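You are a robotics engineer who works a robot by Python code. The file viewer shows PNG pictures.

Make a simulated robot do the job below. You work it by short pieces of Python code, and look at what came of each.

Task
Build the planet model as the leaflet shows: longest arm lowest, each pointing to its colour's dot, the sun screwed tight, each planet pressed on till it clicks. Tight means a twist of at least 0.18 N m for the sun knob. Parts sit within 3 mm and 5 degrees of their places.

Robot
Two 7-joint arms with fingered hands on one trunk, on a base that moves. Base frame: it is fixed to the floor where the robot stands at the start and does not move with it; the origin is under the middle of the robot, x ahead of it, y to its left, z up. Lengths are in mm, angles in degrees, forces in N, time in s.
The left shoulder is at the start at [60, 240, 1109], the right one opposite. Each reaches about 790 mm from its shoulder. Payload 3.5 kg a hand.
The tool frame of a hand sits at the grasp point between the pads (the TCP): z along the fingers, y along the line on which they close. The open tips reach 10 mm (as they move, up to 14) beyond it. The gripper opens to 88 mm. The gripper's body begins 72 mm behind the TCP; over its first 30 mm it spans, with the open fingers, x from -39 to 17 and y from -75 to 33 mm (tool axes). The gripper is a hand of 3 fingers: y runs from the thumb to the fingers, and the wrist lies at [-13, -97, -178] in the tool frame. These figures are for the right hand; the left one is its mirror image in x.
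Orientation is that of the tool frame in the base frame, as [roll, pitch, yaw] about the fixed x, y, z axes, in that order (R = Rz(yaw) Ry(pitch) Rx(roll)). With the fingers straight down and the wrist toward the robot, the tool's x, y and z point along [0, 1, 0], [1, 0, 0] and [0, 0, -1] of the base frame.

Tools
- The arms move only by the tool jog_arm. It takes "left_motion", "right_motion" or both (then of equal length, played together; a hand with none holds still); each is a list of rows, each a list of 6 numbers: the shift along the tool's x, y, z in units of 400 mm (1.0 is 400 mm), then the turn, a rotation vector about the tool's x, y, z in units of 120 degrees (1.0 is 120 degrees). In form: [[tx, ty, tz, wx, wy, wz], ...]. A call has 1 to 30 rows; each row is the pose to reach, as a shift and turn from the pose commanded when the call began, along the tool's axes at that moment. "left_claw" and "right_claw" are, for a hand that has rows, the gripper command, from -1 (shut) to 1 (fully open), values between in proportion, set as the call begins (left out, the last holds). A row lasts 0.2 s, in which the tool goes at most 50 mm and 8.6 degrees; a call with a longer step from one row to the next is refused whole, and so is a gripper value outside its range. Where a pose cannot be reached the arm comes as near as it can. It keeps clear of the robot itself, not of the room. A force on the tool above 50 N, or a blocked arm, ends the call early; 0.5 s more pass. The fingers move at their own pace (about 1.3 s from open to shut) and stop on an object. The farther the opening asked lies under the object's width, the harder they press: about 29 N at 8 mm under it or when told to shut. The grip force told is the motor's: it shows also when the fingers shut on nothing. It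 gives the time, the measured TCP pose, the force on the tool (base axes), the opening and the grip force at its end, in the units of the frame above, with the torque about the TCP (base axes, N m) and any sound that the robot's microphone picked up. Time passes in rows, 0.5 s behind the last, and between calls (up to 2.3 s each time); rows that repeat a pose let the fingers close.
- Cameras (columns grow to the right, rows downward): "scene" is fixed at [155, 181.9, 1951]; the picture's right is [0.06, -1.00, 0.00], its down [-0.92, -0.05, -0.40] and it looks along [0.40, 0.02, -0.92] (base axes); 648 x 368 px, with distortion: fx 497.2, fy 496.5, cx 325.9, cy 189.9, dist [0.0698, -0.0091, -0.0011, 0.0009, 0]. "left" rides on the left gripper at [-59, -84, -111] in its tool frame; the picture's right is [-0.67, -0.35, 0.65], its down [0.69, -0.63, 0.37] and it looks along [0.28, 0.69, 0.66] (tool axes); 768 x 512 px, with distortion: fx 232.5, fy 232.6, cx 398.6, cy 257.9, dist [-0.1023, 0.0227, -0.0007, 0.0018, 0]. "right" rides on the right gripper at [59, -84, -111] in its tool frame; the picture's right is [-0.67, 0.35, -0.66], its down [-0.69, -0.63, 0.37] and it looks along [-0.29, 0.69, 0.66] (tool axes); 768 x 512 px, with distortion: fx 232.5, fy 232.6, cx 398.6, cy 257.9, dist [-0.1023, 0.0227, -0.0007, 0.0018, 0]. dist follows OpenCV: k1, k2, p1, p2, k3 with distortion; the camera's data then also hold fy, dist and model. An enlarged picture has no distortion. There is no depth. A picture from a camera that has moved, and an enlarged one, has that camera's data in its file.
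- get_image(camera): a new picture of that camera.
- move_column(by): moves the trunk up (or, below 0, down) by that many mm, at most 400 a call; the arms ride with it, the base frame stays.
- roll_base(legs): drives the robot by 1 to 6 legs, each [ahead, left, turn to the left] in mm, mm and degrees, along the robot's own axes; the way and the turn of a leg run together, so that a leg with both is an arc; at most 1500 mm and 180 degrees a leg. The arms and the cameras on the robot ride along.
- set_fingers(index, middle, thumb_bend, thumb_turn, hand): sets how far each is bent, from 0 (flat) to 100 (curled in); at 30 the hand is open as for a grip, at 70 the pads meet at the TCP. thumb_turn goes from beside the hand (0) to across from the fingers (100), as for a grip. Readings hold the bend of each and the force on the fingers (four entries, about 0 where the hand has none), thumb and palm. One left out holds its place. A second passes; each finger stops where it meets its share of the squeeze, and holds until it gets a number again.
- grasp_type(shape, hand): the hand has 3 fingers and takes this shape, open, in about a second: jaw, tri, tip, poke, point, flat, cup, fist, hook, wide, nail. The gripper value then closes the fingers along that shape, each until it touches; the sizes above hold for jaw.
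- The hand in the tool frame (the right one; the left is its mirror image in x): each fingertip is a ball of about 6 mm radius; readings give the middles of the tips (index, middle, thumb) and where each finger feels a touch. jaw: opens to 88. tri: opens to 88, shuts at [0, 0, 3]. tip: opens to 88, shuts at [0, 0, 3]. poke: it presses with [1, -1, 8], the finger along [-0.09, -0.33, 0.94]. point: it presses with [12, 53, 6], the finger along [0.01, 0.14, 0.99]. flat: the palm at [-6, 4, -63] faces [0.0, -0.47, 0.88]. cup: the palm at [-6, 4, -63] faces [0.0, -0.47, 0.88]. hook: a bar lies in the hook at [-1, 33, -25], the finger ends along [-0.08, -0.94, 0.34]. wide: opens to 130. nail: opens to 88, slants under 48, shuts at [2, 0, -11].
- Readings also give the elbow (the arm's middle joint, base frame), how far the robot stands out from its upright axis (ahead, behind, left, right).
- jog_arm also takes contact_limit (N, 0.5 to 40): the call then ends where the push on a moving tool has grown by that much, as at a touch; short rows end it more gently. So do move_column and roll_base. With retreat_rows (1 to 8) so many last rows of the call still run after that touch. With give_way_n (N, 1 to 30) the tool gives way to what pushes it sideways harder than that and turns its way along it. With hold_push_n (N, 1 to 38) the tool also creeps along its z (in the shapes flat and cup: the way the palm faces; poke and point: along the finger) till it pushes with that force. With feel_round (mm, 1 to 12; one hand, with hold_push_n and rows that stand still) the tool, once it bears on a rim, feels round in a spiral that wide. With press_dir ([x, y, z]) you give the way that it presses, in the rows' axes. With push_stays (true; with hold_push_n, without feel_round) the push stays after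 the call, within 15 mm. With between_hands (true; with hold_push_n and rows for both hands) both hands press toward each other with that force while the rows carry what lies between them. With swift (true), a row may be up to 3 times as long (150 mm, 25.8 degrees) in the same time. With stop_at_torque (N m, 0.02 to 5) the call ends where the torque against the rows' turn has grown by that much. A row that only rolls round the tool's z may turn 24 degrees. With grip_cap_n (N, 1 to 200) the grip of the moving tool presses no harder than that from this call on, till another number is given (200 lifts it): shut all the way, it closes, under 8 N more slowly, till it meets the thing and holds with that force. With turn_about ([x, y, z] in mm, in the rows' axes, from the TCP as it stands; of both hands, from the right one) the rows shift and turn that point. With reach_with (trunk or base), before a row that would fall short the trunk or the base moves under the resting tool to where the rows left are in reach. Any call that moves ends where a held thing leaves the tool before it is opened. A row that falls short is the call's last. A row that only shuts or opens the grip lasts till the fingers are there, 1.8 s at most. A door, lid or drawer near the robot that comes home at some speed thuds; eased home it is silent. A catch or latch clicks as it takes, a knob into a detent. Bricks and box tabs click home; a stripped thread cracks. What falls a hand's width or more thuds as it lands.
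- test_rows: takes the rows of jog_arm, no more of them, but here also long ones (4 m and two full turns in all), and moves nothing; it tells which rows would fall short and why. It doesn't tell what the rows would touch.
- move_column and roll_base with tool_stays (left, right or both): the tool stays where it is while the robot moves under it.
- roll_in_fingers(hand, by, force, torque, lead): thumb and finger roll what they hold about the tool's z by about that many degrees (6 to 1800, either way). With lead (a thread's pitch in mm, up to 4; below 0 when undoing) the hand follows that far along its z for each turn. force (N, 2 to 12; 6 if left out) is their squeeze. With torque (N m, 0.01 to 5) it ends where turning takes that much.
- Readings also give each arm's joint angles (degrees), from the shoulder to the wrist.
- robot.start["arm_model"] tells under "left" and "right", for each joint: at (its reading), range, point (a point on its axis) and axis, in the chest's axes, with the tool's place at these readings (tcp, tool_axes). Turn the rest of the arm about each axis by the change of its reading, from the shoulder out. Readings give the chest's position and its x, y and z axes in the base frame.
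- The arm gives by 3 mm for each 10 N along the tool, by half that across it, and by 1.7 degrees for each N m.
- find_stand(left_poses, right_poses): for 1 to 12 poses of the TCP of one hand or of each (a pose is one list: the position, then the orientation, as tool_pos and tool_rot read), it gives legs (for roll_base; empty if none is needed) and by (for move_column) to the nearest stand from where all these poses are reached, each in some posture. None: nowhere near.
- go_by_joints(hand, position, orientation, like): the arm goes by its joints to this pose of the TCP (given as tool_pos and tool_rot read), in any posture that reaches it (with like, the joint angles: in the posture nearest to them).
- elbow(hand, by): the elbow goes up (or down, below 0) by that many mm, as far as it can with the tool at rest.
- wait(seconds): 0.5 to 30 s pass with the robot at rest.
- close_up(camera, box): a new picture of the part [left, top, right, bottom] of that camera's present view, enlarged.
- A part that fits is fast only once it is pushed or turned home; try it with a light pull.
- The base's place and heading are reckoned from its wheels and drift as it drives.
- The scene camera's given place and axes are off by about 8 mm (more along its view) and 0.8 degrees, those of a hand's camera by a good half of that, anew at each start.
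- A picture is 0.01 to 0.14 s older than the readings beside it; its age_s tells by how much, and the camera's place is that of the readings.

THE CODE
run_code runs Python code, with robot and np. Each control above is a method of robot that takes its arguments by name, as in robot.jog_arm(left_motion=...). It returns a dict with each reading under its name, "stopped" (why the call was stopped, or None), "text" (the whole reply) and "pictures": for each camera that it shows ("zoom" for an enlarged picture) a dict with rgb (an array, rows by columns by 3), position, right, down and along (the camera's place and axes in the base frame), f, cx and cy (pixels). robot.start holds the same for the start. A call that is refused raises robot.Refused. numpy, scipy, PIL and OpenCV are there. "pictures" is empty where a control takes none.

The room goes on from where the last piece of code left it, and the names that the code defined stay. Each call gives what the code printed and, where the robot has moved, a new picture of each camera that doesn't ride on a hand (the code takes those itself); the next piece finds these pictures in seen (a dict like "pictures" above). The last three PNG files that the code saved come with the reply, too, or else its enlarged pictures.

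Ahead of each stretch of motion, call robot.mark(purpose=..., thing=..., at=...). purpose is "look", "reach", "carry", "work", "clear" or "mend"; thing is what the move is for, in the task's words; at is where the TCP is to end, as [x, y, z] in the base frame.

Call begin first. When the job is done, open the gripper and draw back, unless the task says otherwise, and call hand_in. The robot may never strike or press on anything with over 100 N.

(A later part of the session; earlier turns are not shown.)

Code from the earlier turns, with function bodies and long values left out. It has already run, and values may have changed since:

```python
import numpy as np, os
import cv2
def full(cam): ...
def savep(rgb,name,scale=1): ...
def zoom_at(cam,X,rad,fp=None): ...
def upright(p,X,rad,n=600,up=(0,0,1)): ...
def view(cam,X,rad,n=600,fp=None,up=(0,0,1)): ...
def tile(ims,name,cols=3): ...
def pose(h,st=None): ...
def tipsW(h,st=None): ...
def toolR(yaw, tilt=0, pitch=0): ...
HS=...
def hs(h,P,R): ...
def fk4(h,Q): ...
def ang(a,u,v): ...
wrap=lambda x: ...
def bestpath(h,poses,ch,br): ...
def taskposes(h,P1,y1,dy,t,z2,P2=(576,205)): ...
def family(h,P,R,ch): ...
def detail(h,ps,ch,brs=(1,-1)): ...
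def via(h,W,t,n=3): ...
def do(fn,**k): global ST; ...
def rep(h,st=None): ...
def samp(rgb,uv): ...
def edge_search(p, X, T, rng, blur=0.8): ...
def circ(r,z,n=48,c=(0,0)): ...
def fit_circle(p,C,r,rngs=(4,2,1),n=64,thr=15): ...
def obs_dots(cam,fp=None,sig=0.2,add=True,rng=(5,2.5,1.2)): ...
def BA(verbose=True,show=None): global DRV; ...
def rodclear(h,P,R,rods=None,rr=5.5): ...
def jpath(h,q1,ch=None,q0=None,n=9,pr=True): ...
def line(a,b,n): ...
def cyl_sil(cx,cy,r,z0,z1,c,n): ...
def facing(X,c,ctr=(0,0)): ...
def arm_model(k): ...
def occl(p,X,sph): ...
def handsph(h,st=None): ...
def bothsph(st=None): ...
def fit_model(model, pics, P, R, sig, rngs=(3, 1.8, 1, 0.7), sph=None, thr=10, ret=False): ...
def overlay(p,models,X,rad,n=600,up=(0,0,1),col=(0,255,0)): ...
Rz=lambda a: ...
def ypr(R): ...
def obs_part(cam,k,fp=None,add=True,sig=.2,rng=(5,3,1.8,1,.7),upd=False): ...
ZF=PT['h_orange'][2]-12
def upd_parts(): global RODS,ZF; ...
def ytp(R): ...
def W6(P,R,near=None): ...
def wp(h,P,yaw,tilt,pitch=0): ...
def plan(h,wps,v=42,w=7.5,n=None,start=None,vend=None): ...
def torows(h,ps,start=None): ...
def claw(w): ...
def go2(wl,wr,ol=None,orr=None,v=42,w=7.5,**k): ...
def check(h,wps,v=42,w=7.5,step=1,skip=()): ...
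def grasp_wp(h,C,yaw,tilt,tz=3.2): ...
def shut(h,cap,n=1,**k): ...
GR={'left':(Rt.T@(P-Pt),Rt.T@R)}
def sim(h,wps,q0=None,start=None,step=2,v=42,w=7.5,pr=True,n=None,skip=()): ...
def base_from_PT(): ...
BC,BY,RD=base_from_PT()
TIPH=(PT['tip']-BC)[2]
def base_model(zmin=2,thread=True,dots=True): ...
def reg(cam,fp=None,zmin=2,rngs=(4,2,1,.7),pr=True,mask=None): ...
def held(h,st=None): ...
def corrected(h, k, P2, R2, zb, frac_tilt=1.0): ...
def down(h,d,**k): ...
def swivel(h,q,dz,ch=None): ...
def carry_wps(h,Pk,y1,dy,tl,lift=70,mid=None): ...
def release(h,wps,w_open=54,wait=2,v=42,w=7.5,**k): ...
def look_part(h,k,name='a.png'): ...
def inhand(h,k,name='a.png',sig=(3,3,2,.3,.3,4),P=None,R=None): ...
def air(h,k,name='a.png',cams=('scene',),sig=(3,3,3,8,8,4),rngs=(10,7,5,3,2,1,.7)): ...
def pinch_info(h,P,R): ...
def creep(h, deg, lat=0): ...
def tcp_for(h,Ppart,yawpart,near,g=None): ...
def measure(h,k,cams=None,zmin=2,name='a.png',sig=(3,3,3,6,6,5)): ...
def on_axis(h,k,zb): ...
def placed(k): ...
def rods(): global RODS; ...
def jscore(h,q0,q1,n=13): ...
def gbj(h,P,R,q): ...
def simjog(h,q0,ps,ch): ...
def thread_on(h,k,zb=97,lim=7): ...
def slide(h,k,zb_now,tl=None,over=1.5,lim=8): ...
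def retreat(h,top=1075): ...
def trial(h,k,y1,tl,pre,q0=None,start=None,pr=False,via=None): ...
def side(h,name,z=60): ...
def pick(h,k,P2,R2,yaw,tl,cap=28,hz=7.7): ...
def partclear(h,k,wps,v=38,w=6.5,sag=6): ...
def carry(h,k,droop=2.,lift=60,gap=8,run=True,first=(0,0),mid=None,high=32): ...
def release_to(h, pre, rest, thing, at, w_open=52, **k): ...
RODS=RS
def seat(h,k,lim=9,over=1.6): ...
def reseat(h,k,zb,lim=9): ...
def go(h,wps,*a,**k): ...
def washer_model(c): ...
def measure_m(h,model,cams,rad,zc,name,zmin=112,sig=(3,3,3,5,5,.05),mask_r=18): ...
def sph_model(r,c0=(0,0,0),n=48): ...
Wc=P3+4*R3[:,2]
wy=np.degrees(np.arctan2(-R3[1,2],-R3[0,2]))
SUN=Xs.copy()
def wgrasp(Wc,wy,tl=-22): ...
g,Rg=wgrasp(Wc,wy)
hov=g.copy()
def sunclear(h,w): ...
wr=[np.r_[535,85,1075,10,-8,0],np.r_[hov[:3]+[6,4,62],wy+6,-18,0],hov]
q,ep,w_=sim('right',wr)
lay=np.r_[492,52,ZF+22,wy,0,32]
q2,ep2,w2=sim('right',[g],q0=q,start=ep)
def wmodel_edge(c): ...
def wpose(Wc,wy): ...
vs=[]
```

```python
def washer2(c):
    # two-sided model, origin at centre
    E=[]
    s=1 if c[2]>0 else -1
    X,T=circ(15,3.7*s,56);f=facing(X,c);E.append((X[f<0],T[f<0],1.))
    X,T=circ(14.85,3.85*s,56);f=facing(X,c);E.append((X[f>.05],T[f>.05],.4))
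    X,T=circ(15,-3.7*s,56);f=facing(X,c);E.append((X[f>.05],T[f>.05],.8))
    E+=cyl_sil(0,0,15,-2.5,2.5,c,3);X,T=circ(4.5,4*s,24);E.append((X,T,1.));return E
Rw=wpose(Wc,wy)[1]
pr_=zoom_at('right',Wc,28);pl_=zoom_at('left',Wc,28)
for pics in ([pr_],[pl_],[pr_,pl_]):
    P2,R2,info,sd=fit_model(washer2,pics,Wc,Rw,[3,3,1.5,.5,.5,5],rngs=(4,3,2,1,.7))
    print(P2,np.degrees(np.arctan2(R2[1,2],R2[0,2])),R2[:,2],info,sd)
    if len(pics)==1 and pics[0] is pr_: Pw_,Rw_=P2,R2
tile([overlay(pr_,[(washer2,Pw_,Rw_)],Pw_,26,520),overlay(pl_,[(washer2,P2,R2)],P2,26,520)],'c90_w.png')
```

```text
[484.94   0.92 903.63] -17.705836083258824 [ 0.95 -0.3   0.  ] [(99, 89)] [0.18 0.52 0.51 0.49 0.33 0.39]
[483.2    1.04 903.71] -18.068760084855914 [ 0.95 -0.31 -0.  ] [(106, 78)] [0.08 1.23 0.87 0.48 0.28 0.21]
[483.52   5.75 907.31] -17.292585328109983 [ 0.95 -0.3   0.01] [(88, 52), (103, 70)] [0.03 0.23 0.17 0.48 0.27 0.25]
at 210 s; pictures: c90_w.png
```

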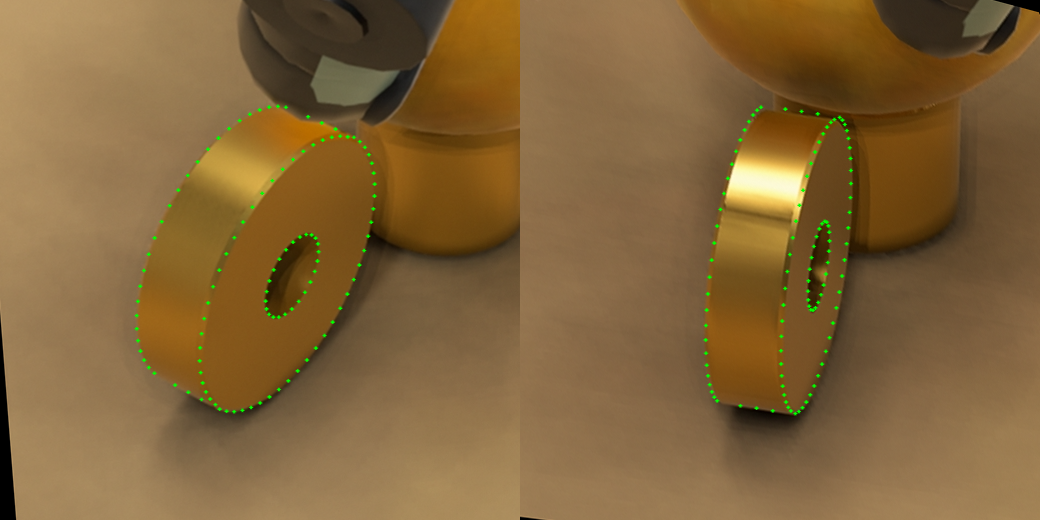

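```python
Wc=np.array([484.8,0.9,903.6]);wy=-17.8
def wgrasp(Wc,wy,tl=-22):
    left=Rz(wy)@[0,1,0];c=Wc+4.5*left+[0,0,6.5];R=toolR(wy,tl,0);return np.r_[c-R@[0,-0.4,3.2],wy,tl,0],R
g,Rg=wgrasp(Wc,wy)
print(g,sunclear('right',g))
robot.mark(purpose='mend',thing='brass washer (dropped, standing on edge)',at=[float(x) for x in g[:3]])
r=go('right',[g],v=25,contact_limit=5)
rep('right')
vs=[]
for cam in ['left','right']:
    vs.append(view(cam,Wc+[0,0,8],35,520))
tile(vs,'c91_w.png')
print(tipsW('right'))
```

```text
[486.92   6.2  913.07 -17.8  -22.     0.  ] [133. 101.  77.  57.  47.  40.  49.  36.  38.  21.  46.  35.  24. 124. 121.  23.  20.]
right t 212.3 pos [487.7, 5.8, 913.4] rot [180.0, 21.9, 72.0] F [0.5, 0.9, 0.5] T [0.0, 0.01, -0.01] w 26.1 gf 0.1 ff [0.0, 0.0, 0.0, 0.0, 0.0, 0.0]
   tips [[0.0, 18.2, 3.3], [-7.6, -3.2, -40.1], [-0.2, -18.7, 2.3]] q [78.3, 41.4, -92.1, 116.0, 92.1, -130.5, 152.8] elbow [400.8, -180.7, 1184.6] chest [63.5, 165.2, 1218.8]
   extra {"right joints allow a turn about the tool's z of": [10.0, -180.0]}
[[504.63  -0.99 910.34]
 [487.1   14.31 953.44]
 [469.59  10.59 911.34]]
at 212 s; pictures: scene, c91_w.png
```

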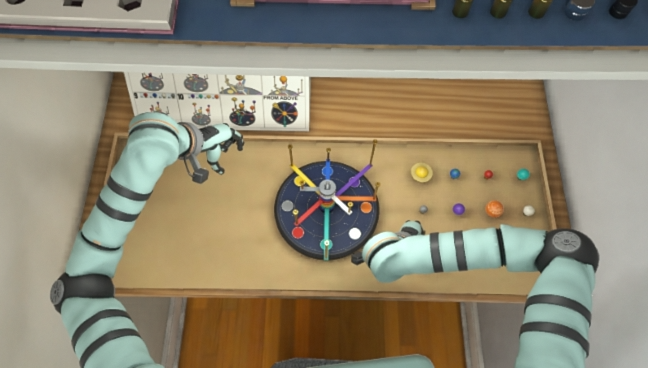

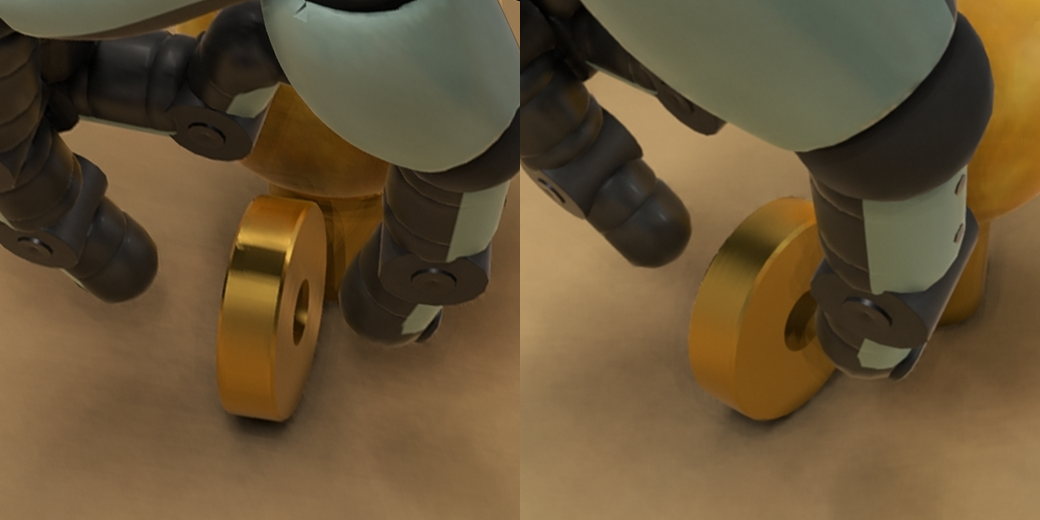

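```python
row=[0,-1.5/400,0,0,0,0]
r=do('jog_arm',right_motion=[row]*4,right_claw=-1,grip_cap_n=9)
rep('right')
vs=[]
for cam in ['left','right']:
    vs.append(view(cam,Wc+[0,0,8],35,520))
tile(vs,'c92_w.png')
```

```text
right t 214.3 pos [484.0, 5.9, 914.2] rot [180.0, 21.9, 72.0] F [0.0, -0.2, 1.7] T [-0.01, -0.03, -0.01] w 1.9 gf 9.2 ff [8.8, 0.0, 0.0, 0.0, 8.4, 0.0]
   tips [[0.5, 7.1, 4.4], [-6.8, -3.2, -45.6], [0.2, -8.2, 1.7]] q [78.5, 41.5, -92.4, 116.5, 92.4, -130.8, 153.5] elbow [400.1, -182.3, 1184.6] chest [63.2, 165.4, 1218.8]
   extra {'left_mean force': [0.18, 0.06, 0.12], 'right_mean force': [0.03, 0.17, 0.44], 'right_touch': [[0.7, 4.1, 4.4], None, [-0.2, -4.0, 1.9]], "right joints allow a turn about the tool's z of": [10.0, -180.0]}
at 214 s; pictures: scene, c92_w.png
```

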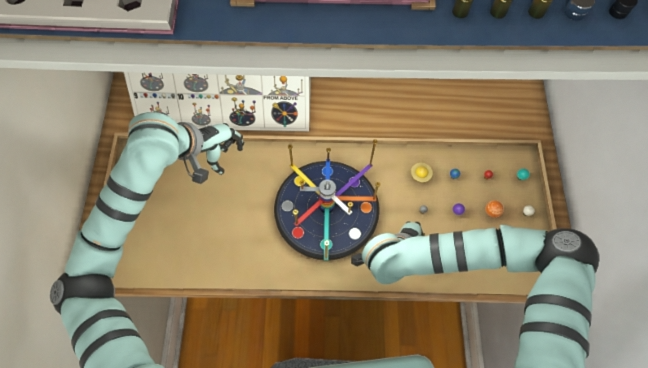

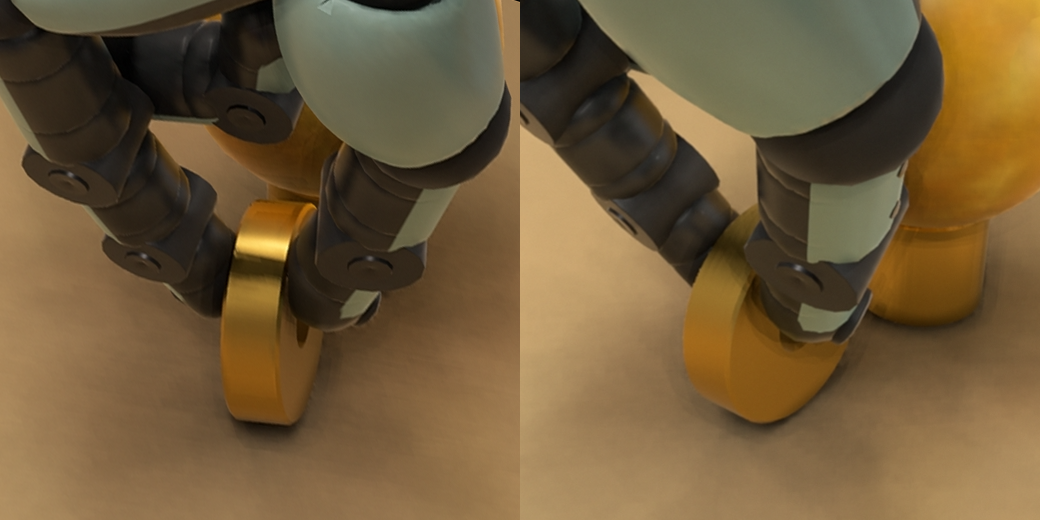

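```python
pr_=zoom_at('right',Wc,28)
P2,R2,info,sd=fit_model(washer2,[pr_],Wc,wpose(Wc,wy)[1],[3,3,1,3,3,5],rngs=(4,3,2,1,.7),sph=bothsph())
Pt,Rt=pose('right');print(P2,R2[:,2],info,'in tool',Rt.T@(P2-Pt),Rt.T@R2[:,2])
GR['right']=(Rt.T@(P2-Pt),Rt.T@R2)
cur=W6(Pt,Rt)
lay=np.r_[492,52,ZF+22,wy,0,32]
Rl=toolR(*lay[3:]);c=lay[:3]+Rl@GR['right'][0];Rw=Rl@GR['right'][1]
t=np.linspace(0,2*np.pi,72);rim=np.concatenate([np.c_[15*np.cos(t),15*np.sin(t),np.full(72,s)] for s in(-4,4)])
print('lowest',(c+rim@Rw.T)[:,2].min()-ZF,c)
wl=[cur+np.r_[-Rt[:,2]*14+[1,5,0],0,0,0],lay+[0,-8,18,0,-5,-10],lay+[0,0,8,0,0,0]]
q,ep,w_=sim('right',wl)
```

```text
[484.59   2.18 904.17] [ 0.96 -0.28 -0.05] [(54, 46)] in tool [ 0.63  1.71 10.55] [0.04 1.   0.03]
lowest -2.5353505070980873 [488.25  53.87 899.83]
   [486.  13. 924.] -18 [  80.   41.  -92.  116.   95. -131.  154.] [ 403. -176. 1191.] 105 18
   [491.  35. 928.] -18 [  76.   43.  -83.  113.   95. -122.  144.] [ 396. -190. 1180.] 92 28
   [492.  43. 928.] -18 [  71.   46.  -74.  110.   96. -111.  132.] [ 382. -213. 1167.] 69 34
   [492.  51. 920.] -18 [  67.   46.  -69.  104.  101. -104.  121.] [ 373. -220. 1151.] 63 40
   [492.  52. 918.] -18 [  66.   46.  -69.  103.  101. -103.  120.] [ 372. -220. 1148.] 62 41
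8 rows; arm,joint,hand,J6 [ 62.  18. 218. 103.] {'teal': (27, 13), 'white': (24, 13)}
at 214 s; pictures: 638_zoom.png
```

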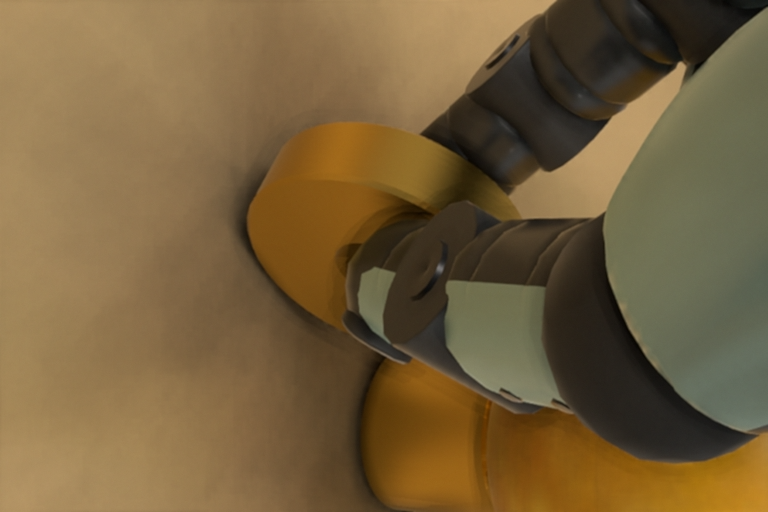

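```python
robot.mark(purpose='mend',thing='brass washer: lay it flat',at=[492.,52.,913.])
r=go('right',wl,v=30,w=7)
rep('right')
if r['stopped'] is None:
    r=down('right',5,contact_limit=2)
    rep('right')
P_,R_=held('right')
tile([view('left',P_,40,520),view('right',P_,40,520)],'c94_w.png')
```

```text
right t 216.4 pos [493.5, 52.3, 916.7] rot [-148.1, 0.2, 72.5] F [1.0, 0.3, -0.3] T [-0.01, 0.0, -0.01] w 1.8 gf 9.0 ff [8.5, 0.1, 0.0, 0.0, 8.3, 0.0]
   tips [[0.5, 7.1, 4.4], [-6.8, -1.7, -49.2], [0.2, -8.2, 1.7]] q [66.4, 46.2, -68.6, 103.8, 101.5, -103.6, 119.9] elbow [373.0, -218.8, 1150.9] chest [63.0, 163.8, 1218.0]
   extra {'right_touch': [[0.6, 4.0, 4.1], None, [-0.3, -3.6, 2.8]], "right joints allow a turn about the tool's z of": [70.0, -140.0]}
STOPPED: stopped in row 1 (right hand): the force on the tool changed by as much as was asked; the commanded pose now lies on the row's line, as far along as the tool got
right t 217.5 pos [494.4, 52.6, 911.7] rot [-148.1, 0.2, 72.4] F [0.9, -0.5, 2.1] T [-0.02, 0.02, 0.01] w 1.9 gf 9.1 ff [8.4, 0.1, 0.1, 0.1, 9.1, 0.0]
   tips [[0.5, 7.1, 4.4], [-6.8, -1.7, -49.2], [0.2, -8.2, 1.7]] q [65.9, 45.9, -68.8, 103.3, 100.6, -103.1, 119.5] elbow [372.3, -217.7, 1145.3] chest [63.0, 163.8, 1218.0]
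   extra {'right_touch': [[1.0, 4.6, 3.3], None, [0.2, -3.9, 3.2]], "right joints allow a turn about the tool's z of": [70.0, -140.0], 'stopped in row 1 (right hand)': "the force on the tool changed by as much as was asked; the commanded pose now lies on the row's line, as far along as the tool got"}
at 217 s; pictures: scene, c94_w.png
```

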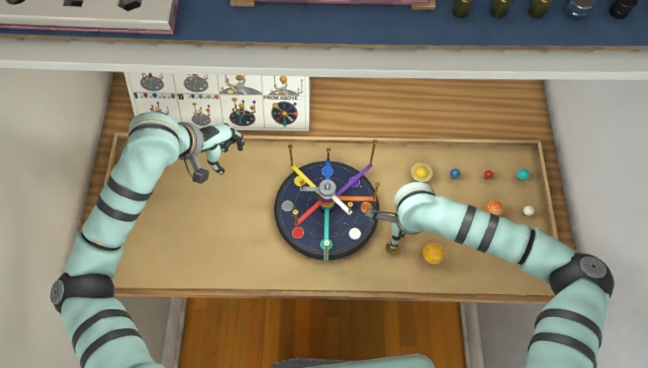

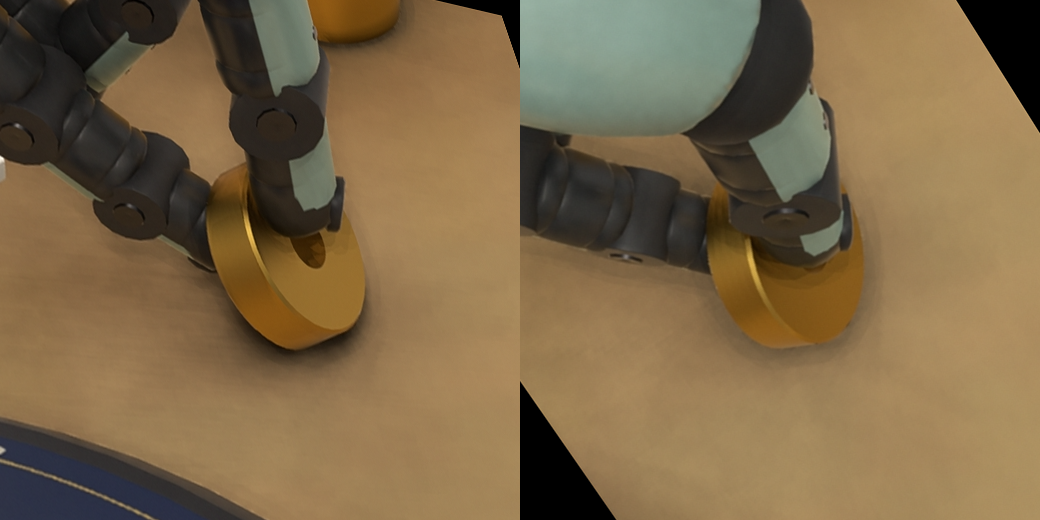

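```python
Pt,Rt=pose('right');cur=W6(Pt,Rt);hd=Rz(wy)@[1,0,0]
wps=[cur+np.r_[14*hd+[0,0,1],0,0,0],cur+np.r_[20*hd+[0,0,16],4,0,-8],np.r_[503,50,940,5,0,0]]
q,ep,w_=sim('right',wps,v=25)
robot.mark(purpose='mend',thing='brass washer: let it lie flat, then take it anew',at=[503.,50.,940.])
r=release('right',wps,w_open=30,wait=2,v=25)
rep('right')
X=np.array([500,48,893.]);tile([view('left',X,45,520),view('right',X,45,520)],'c95_w.png')
```

```text
[502.  50. 912.] -18 [  66.   45.  -68.  100.  101. -103.  117.] [ 374. -217. 1144.] 66 44
   [513.  46. 930.] -12 [  67.   47.  -68.  107.   92. -104.  118.] [ 373. -223. 1153.] 59 37
   [512.  47. 937.] -4 [  65.   49.  -69.  116.   78. -103.  117.] [ 364. -235. 1148.] 47 28
   [505.  49. 940.] 4 [ 61.  51. -69. 123.  65. -99. 113.] [ 351. -250. 1139.] 34 21
   [503.  50. 940.] 5 [ 61.  52. -69. 124.  63. -98. 112.] [ 349. -252. 1137.] 32 20
8 rows; arm,joint,hand,J6 [ 32.  20. 215.  98.] {'white': (19, 13), 'orange': (38, 6)}
right t 221.0 pos [501.6, 49.4, 940.2] rot [-179.7, 0.1, 94.8] F [-0.4, 0.5, 0.1] T [-0.02, 0.02, -0.01] w 27.5 gf 0.0 ff [0.1, 0.1, 0.0, 0.1, 0.0, 0.1]
   tips [[0.7, 21.3, 4.1], [-7.6, -2.6, -40.6], [0.0, -22.8, 2.5]] q [61.0, 52.2, -69.6, 125.3, 63.4, -98.4, 112.6] elbow [347.9, -251.9, 1138.7] chest [62.6, 163.7, 1218.0]
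   extra {"right joints allow a turn about the tool's z of": [40.0, -310.0]}
at 221 s; pictures: scene, c95_w.png
```

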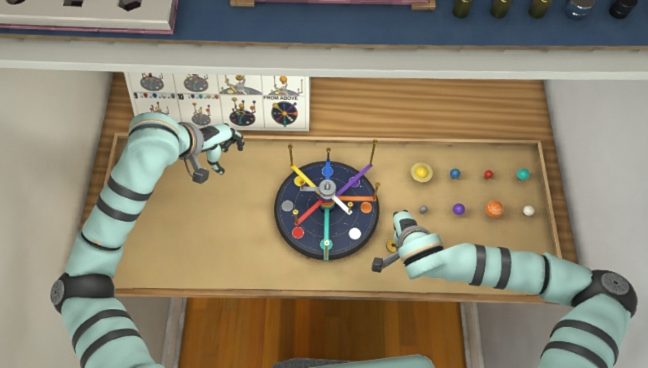

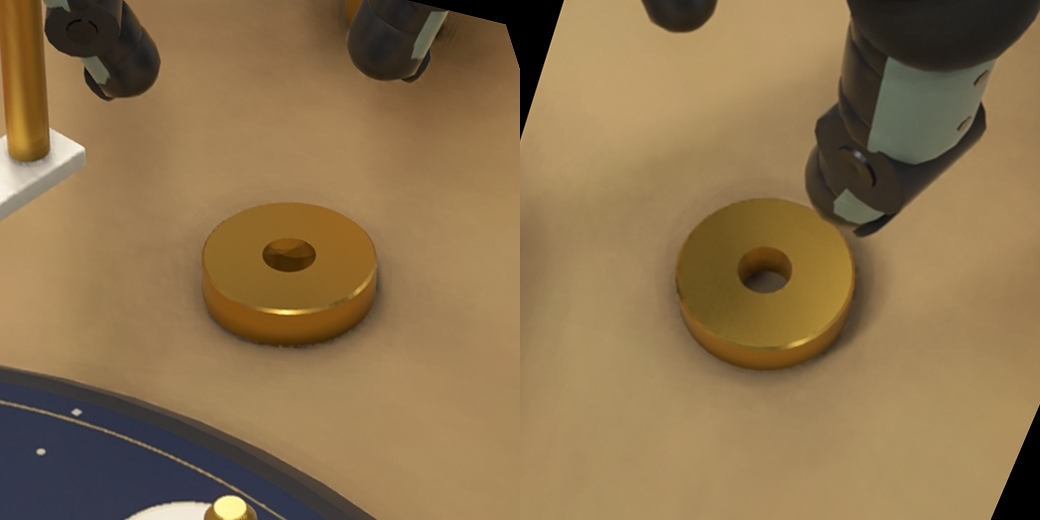

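```python
robot.mark(purpose='reach',thing='brass washer',at=[496.,51.,897.])
r=do('grasp_type',shape='tri',hand='right')
rep('right')
X=np.array([496,51,888.5])
pr_=zoom_at('right',X+[0,0,4],28);pl_=zoom_at('left',X+[0,0,4],28)
res=[]
for pics in ([pr_],[pl_]):
    P2,R2,info,sd=fit_model(washer_model,pics,X,np.eye(3),[4,4,1.,.3,.3,.1],rngs=(6,4,3,2,1,.7))
    print(P2,info,sd);res.append((P2,R2))
tile([overlay(pr_,[(washer_model,*res[0])],res[0][0],26,520),overlay(pl_,[(washer_model,*res[1])],res[1][0],26,520)],'c96_w.png')
```

```text
right t 221.9 pos [501.8, 49.4, 940.2] rot [-179.6, -0.1, 94.9] F [-0.7, -0.4, 0.6] T [-0.02, 0.0, 0.02] w 84.5 gf 0.2 ff [0.1, 0.2, 0.0, 0.0, 0.0, 0.1]
   tips [[6.1, 47.8, 2.8], [-7.6, 45.3, 3.6], [0.5, -48.7, 1.4]] q [61.0, 52.2, -69.5, 125.2, 63.6, -98.3, 112.6] elbow [346.3, -254.5, 1141.9] chest [62.8, 163.8, 1218.0]
[497.18  52.64 889.46] [(104, 85)] [0.24 0.14 0.42 0.28 0.28 0.1 ]
[495.02  52.27 889.4 ] [(110, 101)] [0.05 0.75 0.6  0.24 0.25 0.1 ]
at 222 s; pictures: scene, c96_w.png
```

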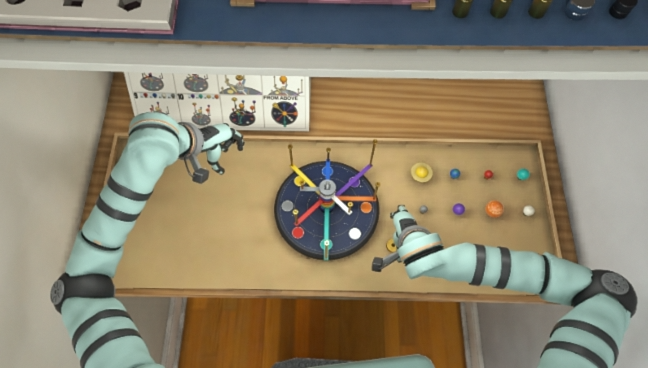

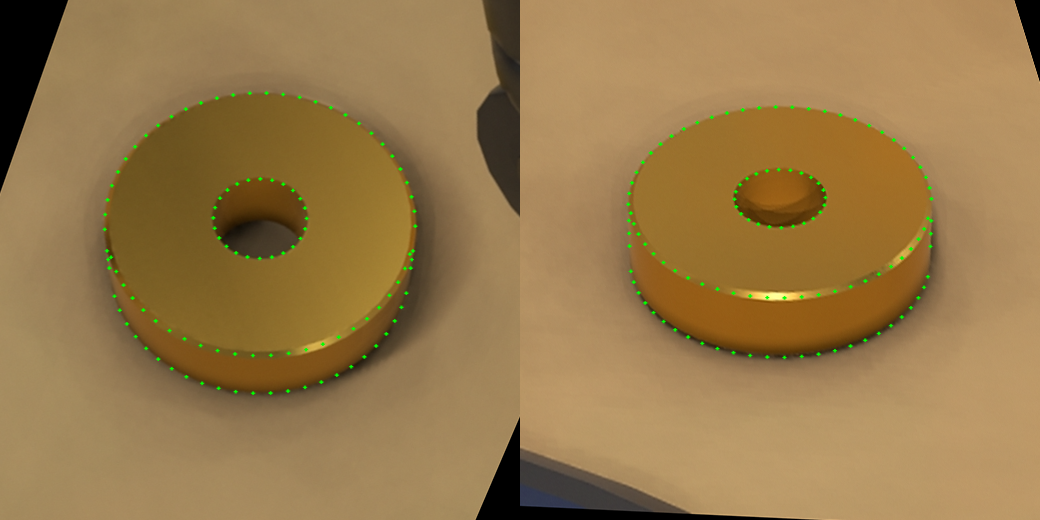

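```python
Ww=np.array([496.9,52.6,889.4])
for yaw,tl in [(5,0),(0,0),(10,0)]:
    g=np.r_[Ww[:2],903,yaw,tl,-1.5]
    print(yaw);q,ep,w_=sim('right',[g],v=30,step=9)
    wc=[np.r_[Ww[:2],930,yaw,0,-1.5],np.r_[505,70,1050,yaw+6,0,-1.5],np.r_[535,135,1080,20,0,-1.5],np.r_[BC[:2],1062,25,0,-1.5]]
    q,ep,w_=sim('right',wc,q0=q,start=ep,step=3,skip=('post',))
```

```text
5
   [501.  50. 935.] 5 [ 60.  52. -70. 124.  62. -97. 112.] [ 347. -252. 1135.] 32 20
   [497.  53. 903.] 5 [ 57.  49. -72. 123.  54. -95. 113.] [ 340. -248. 1113.] 35 21
4 rows; arm,joint,hand,J6 [ 32.  20. 262.  95.] {'orange': (41, 8)}
   [497.  53. 916.] 5 [ 58.  50. -72. 124.  56. -97. 113.] [ 342. -250. 1120.] 34 20
   [ 502.   63. 1028.] 9 [  71.   54.  -64.  129.   78. -104.  112.] [ 364. -250. 1190.] 33 15
   [ 539.  144. 1080.] 21 [ 80.  42. -60. 114.  85. -99.  95.] [ 402. -184. 1209.] 90 30
   [ 573.  204. 1062.] 25 [ 81.  31. -61.  98.  79. -93.  85.] [ 417. -126. 1192.] 85 46
10 rows; arm,joint,hand,J6 [ 31.  15. 109.  93.] {'orange': (29, 15), 'white': (14, 16), 'grey': (39, 15), 'blue': (42, 15)}
0
   [501.  50. 935.] 4 [ 60.  51. -70. 124.  62. -98. 113.] [ 348. -251. 1134.] 33 20
   [497.  53. 903.] 0 [  57.   48.  -73.  122.   56. -101.  119.] [ 344. -241. 1109.] 43 22
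4 rows; arm,joint,hand,J6 [ 33.  20. 262.  98.] {'orange': (42, 8)}
   [497.  53. 916.] 0 [  58.   48.  -72.  124.   58. -103.  120.] [ 346. -242. 1116.] 41 20
   [ 502.   63. 1029.] 4 [  71.   52.  -63.  129.   81. -110.  119.] [ 369. -241. 1186.] 41 15
   [ 539.  143. 1080.] 21 [  78.   41.  -58.  114.   85. -102.   95.] [ 401. -183. 1198.] 90 30
   [ 573.  204. 1062.] 25 [ 79.  30. -59.  98.  78. -96.  85.] [ 416. -123. 1182.] 85 46
10 rows; arm,joint,hand,J6 [ 39.  15. 109.  96.] {'orange': (29, 15), 'white': (14, 16), 'grey': (39, 15), 'blue': (42, 15)}
10
   [501.  50. 935.] 6 [ 60.  52. -70. 124.  62. -97. 111.] [ 347. -253. 1135.] 31 20
   [497.  53. 903.] 10 [ 56.  51. -72. 123.  52. -90. 106.] [ 336. -255. 1116.] 29 21
4 rows; arm,joint,hand,J6 [ 29.  20. 261.  90.] {'orange': (41, 8)}
   [497.  53. 916.] 10 [ 57.  52. -71. 124.  54. -91. 106.] [ 339. -257. 1123.] 27 20
   [ 502.   63. 1028.] 14 [ 71.  57. -64. 129.  77. -97. 104.] [ 359. -258. 1195.] 25 15
   [ 539.  144. 1080.] 21 [ 82.  43. -63. 114.  85. -97.  96.] [ 402. -185. 1219.] 90 30
   [ 573.  204. 1062.] 25 [ 83.  31. -64.  98.  79. -91.  86.] [ 417. -127. 1201.] 85 46
10 rows; arm,joint,hand,J6 [ 24.  15. 109.  91.] {'orange': (30, 15), 'white': (14, 16), 'grey': (39, 15), 'blue': (42, 15)}
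at 222 s; pictures: none, as the robot has not moved
```

```python
g=np.r_[Ww[:2],903,2,0,-1.5]
robot.mark(purpose='reach',thing='brass washer',at=[float(Ww[0]),float(Ww[1]),899.])
r=go('right',[np.r_[Ww[:2],922,3,0,-1],g],w_open=42,v=16)
rep('right')
pr_=zoom_at('right',Ww+[0,0,4],30);pl_=zoom_at('left',Ww+[0,0,4],30)
P2,R2,info,sd=fit_model(washer_model,[pr_],Ww,np.eye(3),[4,4,1.,.3,.3,.1],rngs=(4,3,2,1,.7))
Pt,Rt=pose('right');print(P2,info,'in tool',Rt.T@(P2-Pt));print(tipsW('right'))
tile([overlay(pr_,[(washer_model,P2,R2)],P2,30,520),upright(pl_,P2+[0,0,4],30,520,(0,0,1))],'c98_w.png')
```

```text
right t 223.4 pos [498.1, 51.9, 901.6] rot [178.4, 0.2, 91.9] F [-0.2, 0.2, -0.3] T [0.0, 0.0, -0.03] w 43.1 gf 0.1 ff [0.0, 0.1, 0.0, 0.0, 0.0, 0.1]
   tips [[6.7, 27.7, 2.5], [-6.9, 26.9, 2.5], [-0.1, -27.8, 2.6]] q [56.3, 48.7, -72.3, 123.2, 54.6, -99.4, 117.0] elbow [341.8, -242.5, 1112.0] chest [62.7, 163.9, 1218.0]
   extra {"right joints allow a turn about the tool's z of": [40.0, -60.0]}
[495.8   50.25 888.83] [(91, 70)] in tool [-1.52 -2.71 12.71]
[[525.62  59.51 899.85]
 [525.27  45.89 899.88]
 [470.4   50.87 898.23]]
at 223 s; pictures: scene, c98_w.png
```

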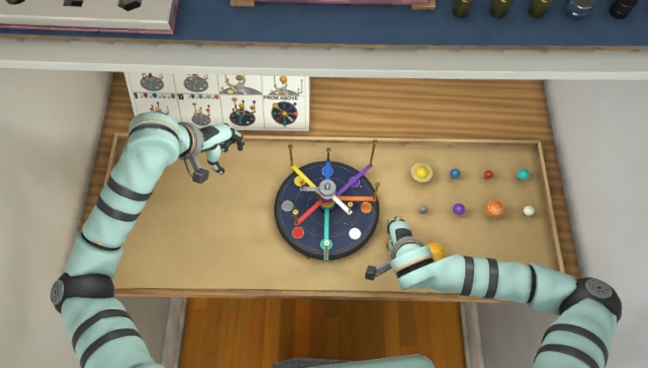

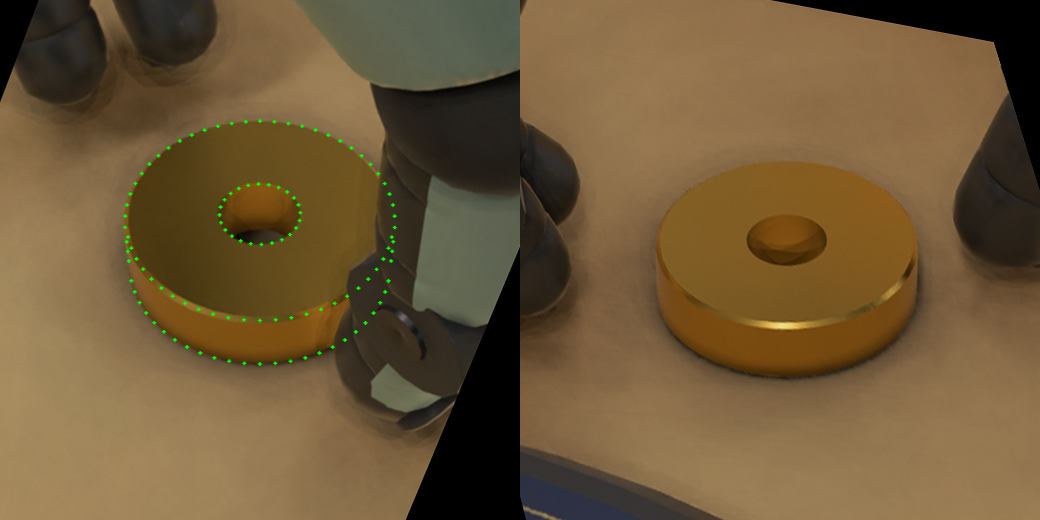

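```python
Pt,Rt=pose('right');tgt=Pt+Rt@[-1.4,-2.4,0]
r=go('right',[np.r_[tgt[:2],Pt[2]-2.5,2,0,0],np.r_[tgt[:2],Pt[2]-5.5,2,0,0]],v=8,contact_limit=2.0)
rep('right')
pr_=zoom_at('right',Ww+[0,0,4],30)
P2,R2,info,sd=fit_model(washer_model,[pr_],P2,np.eye(3),[2,2,1.,.3,.3,.1],rngs=(3,2,1,.7))
Pt,Rt=pose('right');print(P2,info,'in tool',Rt.T@(P2-Pt))
tile([overlay(pr_,[(washer_model,P2,R2)],P2,30,520),view('left',P2+[0,0,4],36,520)],'c99_w.png')
```

```text
right t 224.2 pos [494.6, 52.2, 898.0] rot [180.0, -0.3, 91.9] F [0.2, 0.0, -0.3] T [0.01, -0.03, 0.03] w 42.4 gf 0.2 ff [0.0, 0.8, 0.0, 0.1, 0.1, 0.1]
   tips [[7.0, 27.8, 4.2], [-6.9, 26.9, 2.5], [-0.1, -27.8, 2.6]] q [56.0, 49.1, -72.2, 122.7, 55.5, -98.0, 116.0] elbow [342.0, -246.2, 1109.3] chest [62.7, 163.9, 1218.0]
   extra {'right_touch': [None, [-10.6, 27.3, 9.6], None], "right joints allow a turn about the tool's z of": [40.0, -60.0]}
[496.55  52.06 890.3 ] [(106, 76)] in tool [-0.25  1.95  7.7 ]
at 224 s; pictures: scene, c99_w.png
```

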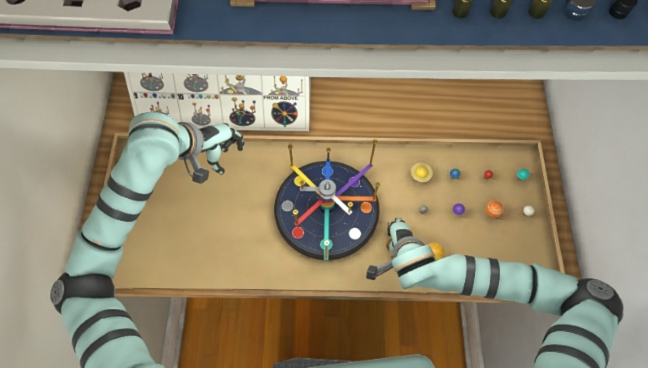

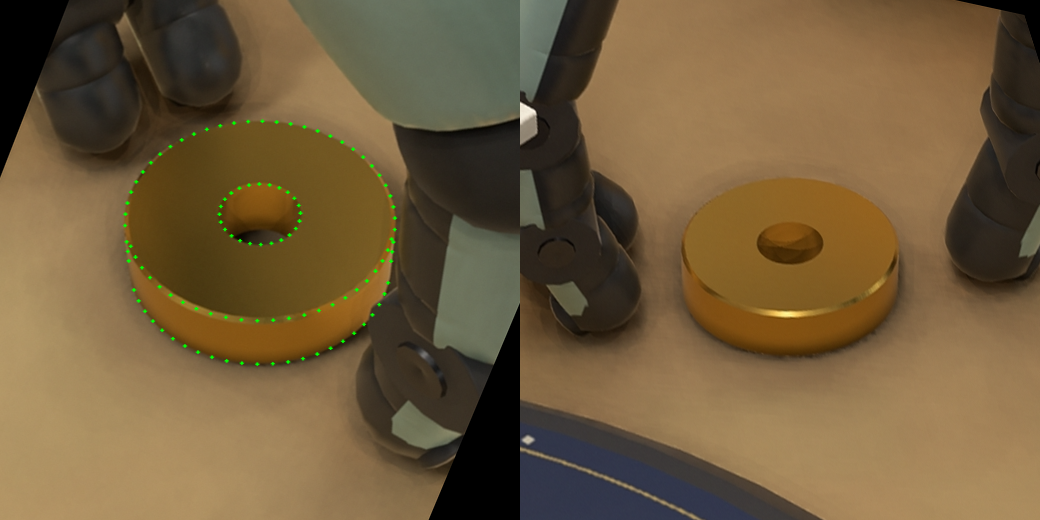

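```python
row=[0,1.2/400,0,0,0,0]
r=do('jog_arm',right_motion=[row]*4,right_claw=-1,grip_cap_n=10)
rep('right')
pr_=zoom_at('right',Ww+[0,0,4],30)
P2,R2,info,sd=fit_model(washer_model,[pr_],P2,np.eye(3),[2,2,1.,3,3,.1],rngs=(3,2,1,.7))
Pt,Rt=pose('right');print(P2,ypr(R2),info,'in tool',Rt.T@(P2-Pt))
tile([overlay(pr_,[(washer_model,P2,R2)],P2,30,520),view('left',P2+[0,0,4],36,520)],'c100_w.png')
```

```text
right t 225.4 pos [496.6, 52.7, 899.2] rot [179.8, -0.5, 91.9] F [0.5, -0.3, 2.5] T [0.01, -0.04, -0.03] w 24.2 gf 9.6 ff [2.7, 1.1, 0.1, 0.0, 2.1, 0.0]
   tips [[7.9, 17.0, 4.1], [-7.7, 16.7, 2.7], [-0.5, -22.1, 3.7]] q [56.1, 49.0, -72.1, 122.5, 55.5, -97.9, 115.9] elbow [342.5, -245.1, 1111.6] chest [62.8, 163.8, 1218.0]
   extra {'left_mean force': [0.08, -0.04, 0.09], 'right_mean force': [0.94, -0.04, 1.86], 'right_touch': [[6.1, 15.5, 7.5], [-5.7, 11.6, 3.1], [0.5, -17.5, 2.8]], "right joints allow a turn about the tool's z of": [40.0, -60.0]}
[493.74  51.47 889.81] [ 0.    0.01 -0.48] [(89, 71)] in tool [-1.22 -2.93  9.37]
at 225 s; pictures: scene, c100_w.png
```

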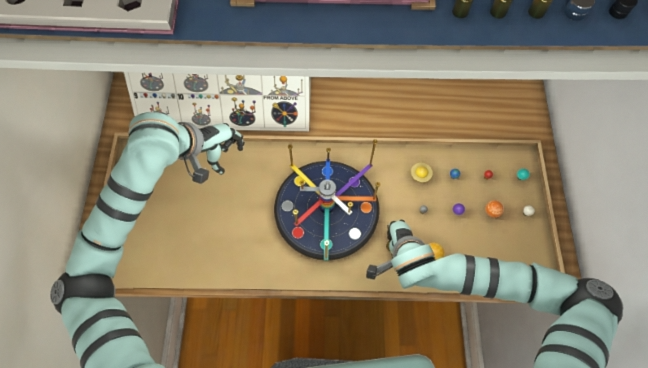

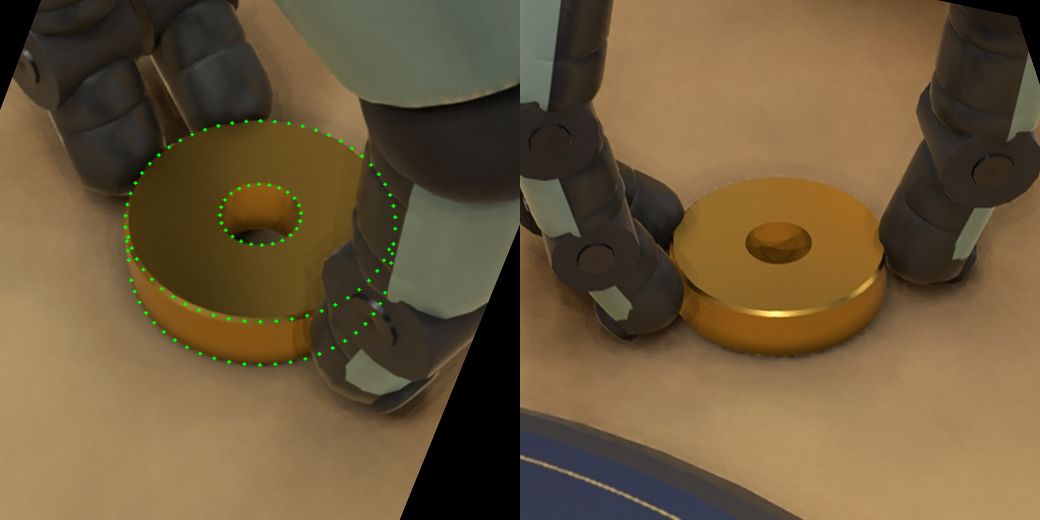

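```python
robot.mark(purpose='carry',thing='brass washer',at=[float(BC[0]),float(BC[1]),1029.])
rows=[[0,0,-d/400,0,0,0] for d in (0.3,1,3,7,12)]
r=do('jog_arm',right_motion=rows)
rep('right')
Pt,Rt=pose('right');X=Pt+Rt@[-1,-2.9,9.2]
pr_=zoom_at('right',X+[0,0,4],30)
P2,R2,info,sd=fit_model(washer_model,[pr_],X,np.eye(3),[2,2,2.,5,5,.1],rngs=(3,2,1,.7))
print(P2,ypr(R2),info,'in tool',Rt.T@(P2-Pt))
tile([overlay(pr_,[(washer_model,P2,R2)],P2,30,520),view('left',P2+[0,0,4],36,520)],'c101_w.png')
```

```text
right t 226.8 pos [495.7, 51.4, 909.6] rot [-180.0, -0.3, 92.0] F [0.6, -0.3, -0.9] T [0.0, 0.02, 0.06] w 23.3 gf 10.1 ff [5.1, 4.2, 0.1, 0.0, 9.1, 0.0]
   tips [[7.9, 17.0, 4.1], [-7.7, 16.7, 2.7], [-0.3, -19.5, 1.7]] q [57.0, 49.6, -71.3, 123.7, 57.7, -99.3, 116.3] elbow [344.0, -247.0, 1117.4] chest [62.7, 163.8, 1218.0]
   extra {'right_touch': [[5.3, 13.3, 3.5], [-5.6, 12.8, 3.3], [1.6, -14.3, 2.6]], "right joints allow a turn about the tool's z of": [30.0, -60.0]}
[495.03  51.47 899.9 ] [ 0.    1.37 -0.2 ] [(87, 72)] in tool [ 0.04 -0.66  9.7 ]
at 227 s; pictures: scene, c101_w.png
```

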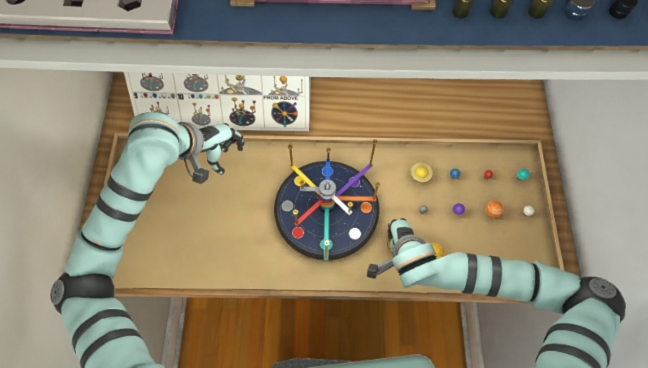

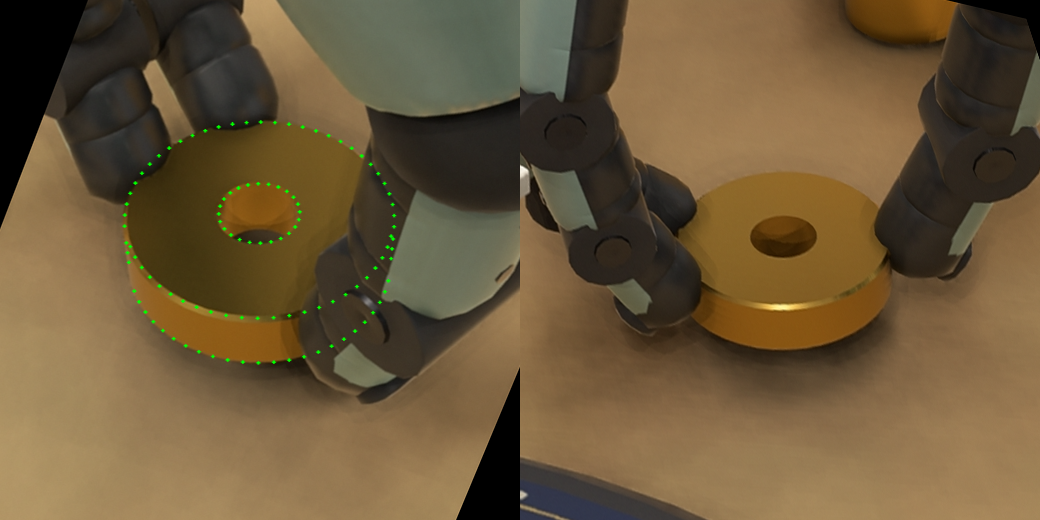

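```python
GR['right']=(Rt.T@(P2-Pt),Rt.T@R2)
zt=BC[2]+TIPH+9.7+7
wc=[np.r_[498,56,985,4,0,0],np.r_[508,78,1058,9,0,0],np.r_[540,142,1078,20,0,0],np.r_[BC[0]-3,BC[1]-6,1072,24.5,0,0],np.r_[BC[:2],zt,25,0,0]]
q,ep,w_=sim('right',wc,step=3,skip=('post',),v=38)
assert w_[0]>25
r=go('right',wc,v=38)
rep('right')
if r['stopped'] is None:
    P2,R2=measure_m('right',washer_model,['right','left'],32,4,'c102_m.png')
```

```text
[496.  52. 922.] 2 [  59.   50.  -70.  124.   60. -100.  116.] [ 346. -247. 1122.] 37 20
   [ 502.   66. 1033.] 6 [  72.   53.  -63.  128.   82. -107.  115.] [ 369. -242. 1192.] 40 16
   [ 543.  149. 1078.] 21 [  80.   40.  -59.  111.   86. -101.   94.] [ 405. -175. 1203.] 84 33
   [ 573.  204. 1059.] 25 [ 80.  29. -60.  97.  80. -95.  84.] [ 416. -121. 1186.] 84 47
10 rows; arm,joint,hand,J6 [ 35.  16. 102.  95.] {'orange': (29, 15), 'white': (18, 16), 'blue': (42, 15), 'grey': (38, 15)}
right t 229.3 pos [573.7, 205.0, 1058.9] rot [179.9, 0.2, 114.9] F [0.0, 0.0, -1.1] T [-0.01, -0.04, 0.0] w 23.3 gf 9.8 ff [4.9, 4.1, 0.0, 0.0, 8.5, 0.1]
   tips [[7.9, 17.0, 4.1], [-7.7, 16.7, 2.7], [-0.3, -19.5, 1.7]] q [80.7, 30.2, -60.6, 98.2, 80.3, -95.3, 85.3] elbow [417.5, -122.0, 1188.4] chest [63.2, 164.2, 1218.0]
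   extra {'right_touch': [[6.0, 13.2, 3.9], [-6.1, 12.4, 2.6], [0.6, -14.7, 2.2]], "right joints allow a turn about the tool's z of": [90.0, -120.0]}
reg right d [-0.19  0.37  0.58] axis top d [-0.19  0.31  0.58] [-0.03  0.   -0.03] [(124, 104)] [0.13 0.11 0.37]
reg left d [-0.52 -0.03  0.58] axis top d [-0.6   0.    0.58] [-0.05 -0.04  0.01] [(149, 129)] [0.12 0.25 0.37]
offset from axis [ 0.17 -0.26] bottom above base 138.49 tilt [0.34 1.61] [(61, 48), (81, 66)] sd [0.08 0.08 0.07 0.31 0.42 0.05]
in tool [-0.49 -1.15  9.3 ]
at 229 s; pictures: scene, c102_m.png
```

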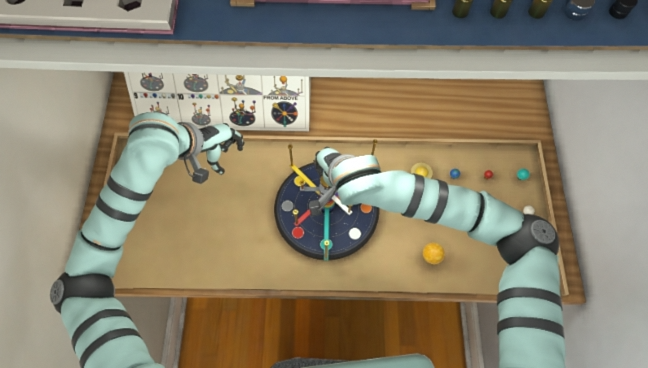

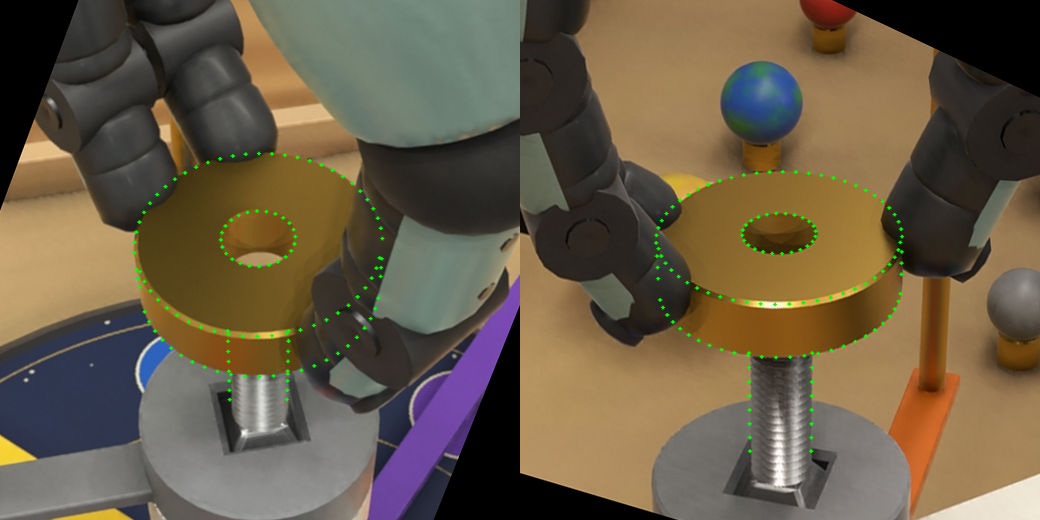

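```python
Pt,Rt=pose('right');cur=W6(Pt,Rt)
wps=[cur+[-0.17,0.26,-5,0,0,0],cur+[-0.17,0.26,-29.5,0,0,0]]
q,ep,w_=sim('right',wps,step=30,skip=('post',))
r=go('right',wps,v=10,contact_limit=3)
rep('right')
P2,R2=measure_m('right',washer_model,['right','left'],32,4,'c103_m.png',zmin=120)
```

```text
[ 574.  205. 1051.] 25 [ 80.  29. -61.  97.  79. -94.  84.] [ 417. -121. 1184.] 92 47
   [ 574.  205. 1029.] 25 [ 78.  29. -62.  97.  76. -92.  84.] [ 414. -121. 1170.] 112 47
3 rows; arm,joint,hand,J6 [ 92.  47. 118.  92.] {'blue': (31, 9), 'white': (25, 12), 'grey': (30, 8)}
right t 231.1 pos [572.8, 205.6, 1029.9] rot [179.8, 0.2, 114.9] F [-0.4, 0.0, 0.2] T [-0.01, -0.03, 0.02] w 23.3 gf 9.9 ff [5.2, 4.5, 0.0, 0.0, 8.6, 0.0]
   tips [[7.9, 17.0, 4.1], [-7.7, 16.7, 2.7], [-0.3, -19.5, 1.7]] q [77.6, 29.3, -62.1, 98.0, 75.7, -92.8, 84.8] elbow [415.4, -125.6, 1173.1] chest [63.7, 165.0, 1218.3]
   extra {'right_touch': [[6.4, 13.4, 4.3], [-6.6, 13.0, 3.1], [1.1, -15.3, 2.0]], "right joints allow a turn about the tool's z of": [90.0, -120.0]}
reg right d [-0.   -0.23 -0.32] axis top d [ 0.03 -0.25 -0.32] [ 0.03  0.01 -0.01] [(125, 100)] [0.14 0.11 0.35]
reg left d [-0.55 -0.08  0.53] axis top d [-0.65 -0.07  0.53] [-0.04 -0.04  0.01] [(161, 141)] [0.11 0.25 0.36]
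offset from axis [-0.16  0.58] bottom above base 109.73 tilt [0.14 0.58] [(64, 46), (79, 45)] sd [0.08 0.09 0.08 0.41 0.48 0.05]
in tool [-1.09 -0.6   9.97]
at 231 s; pictures: scene, c103_m.png
```

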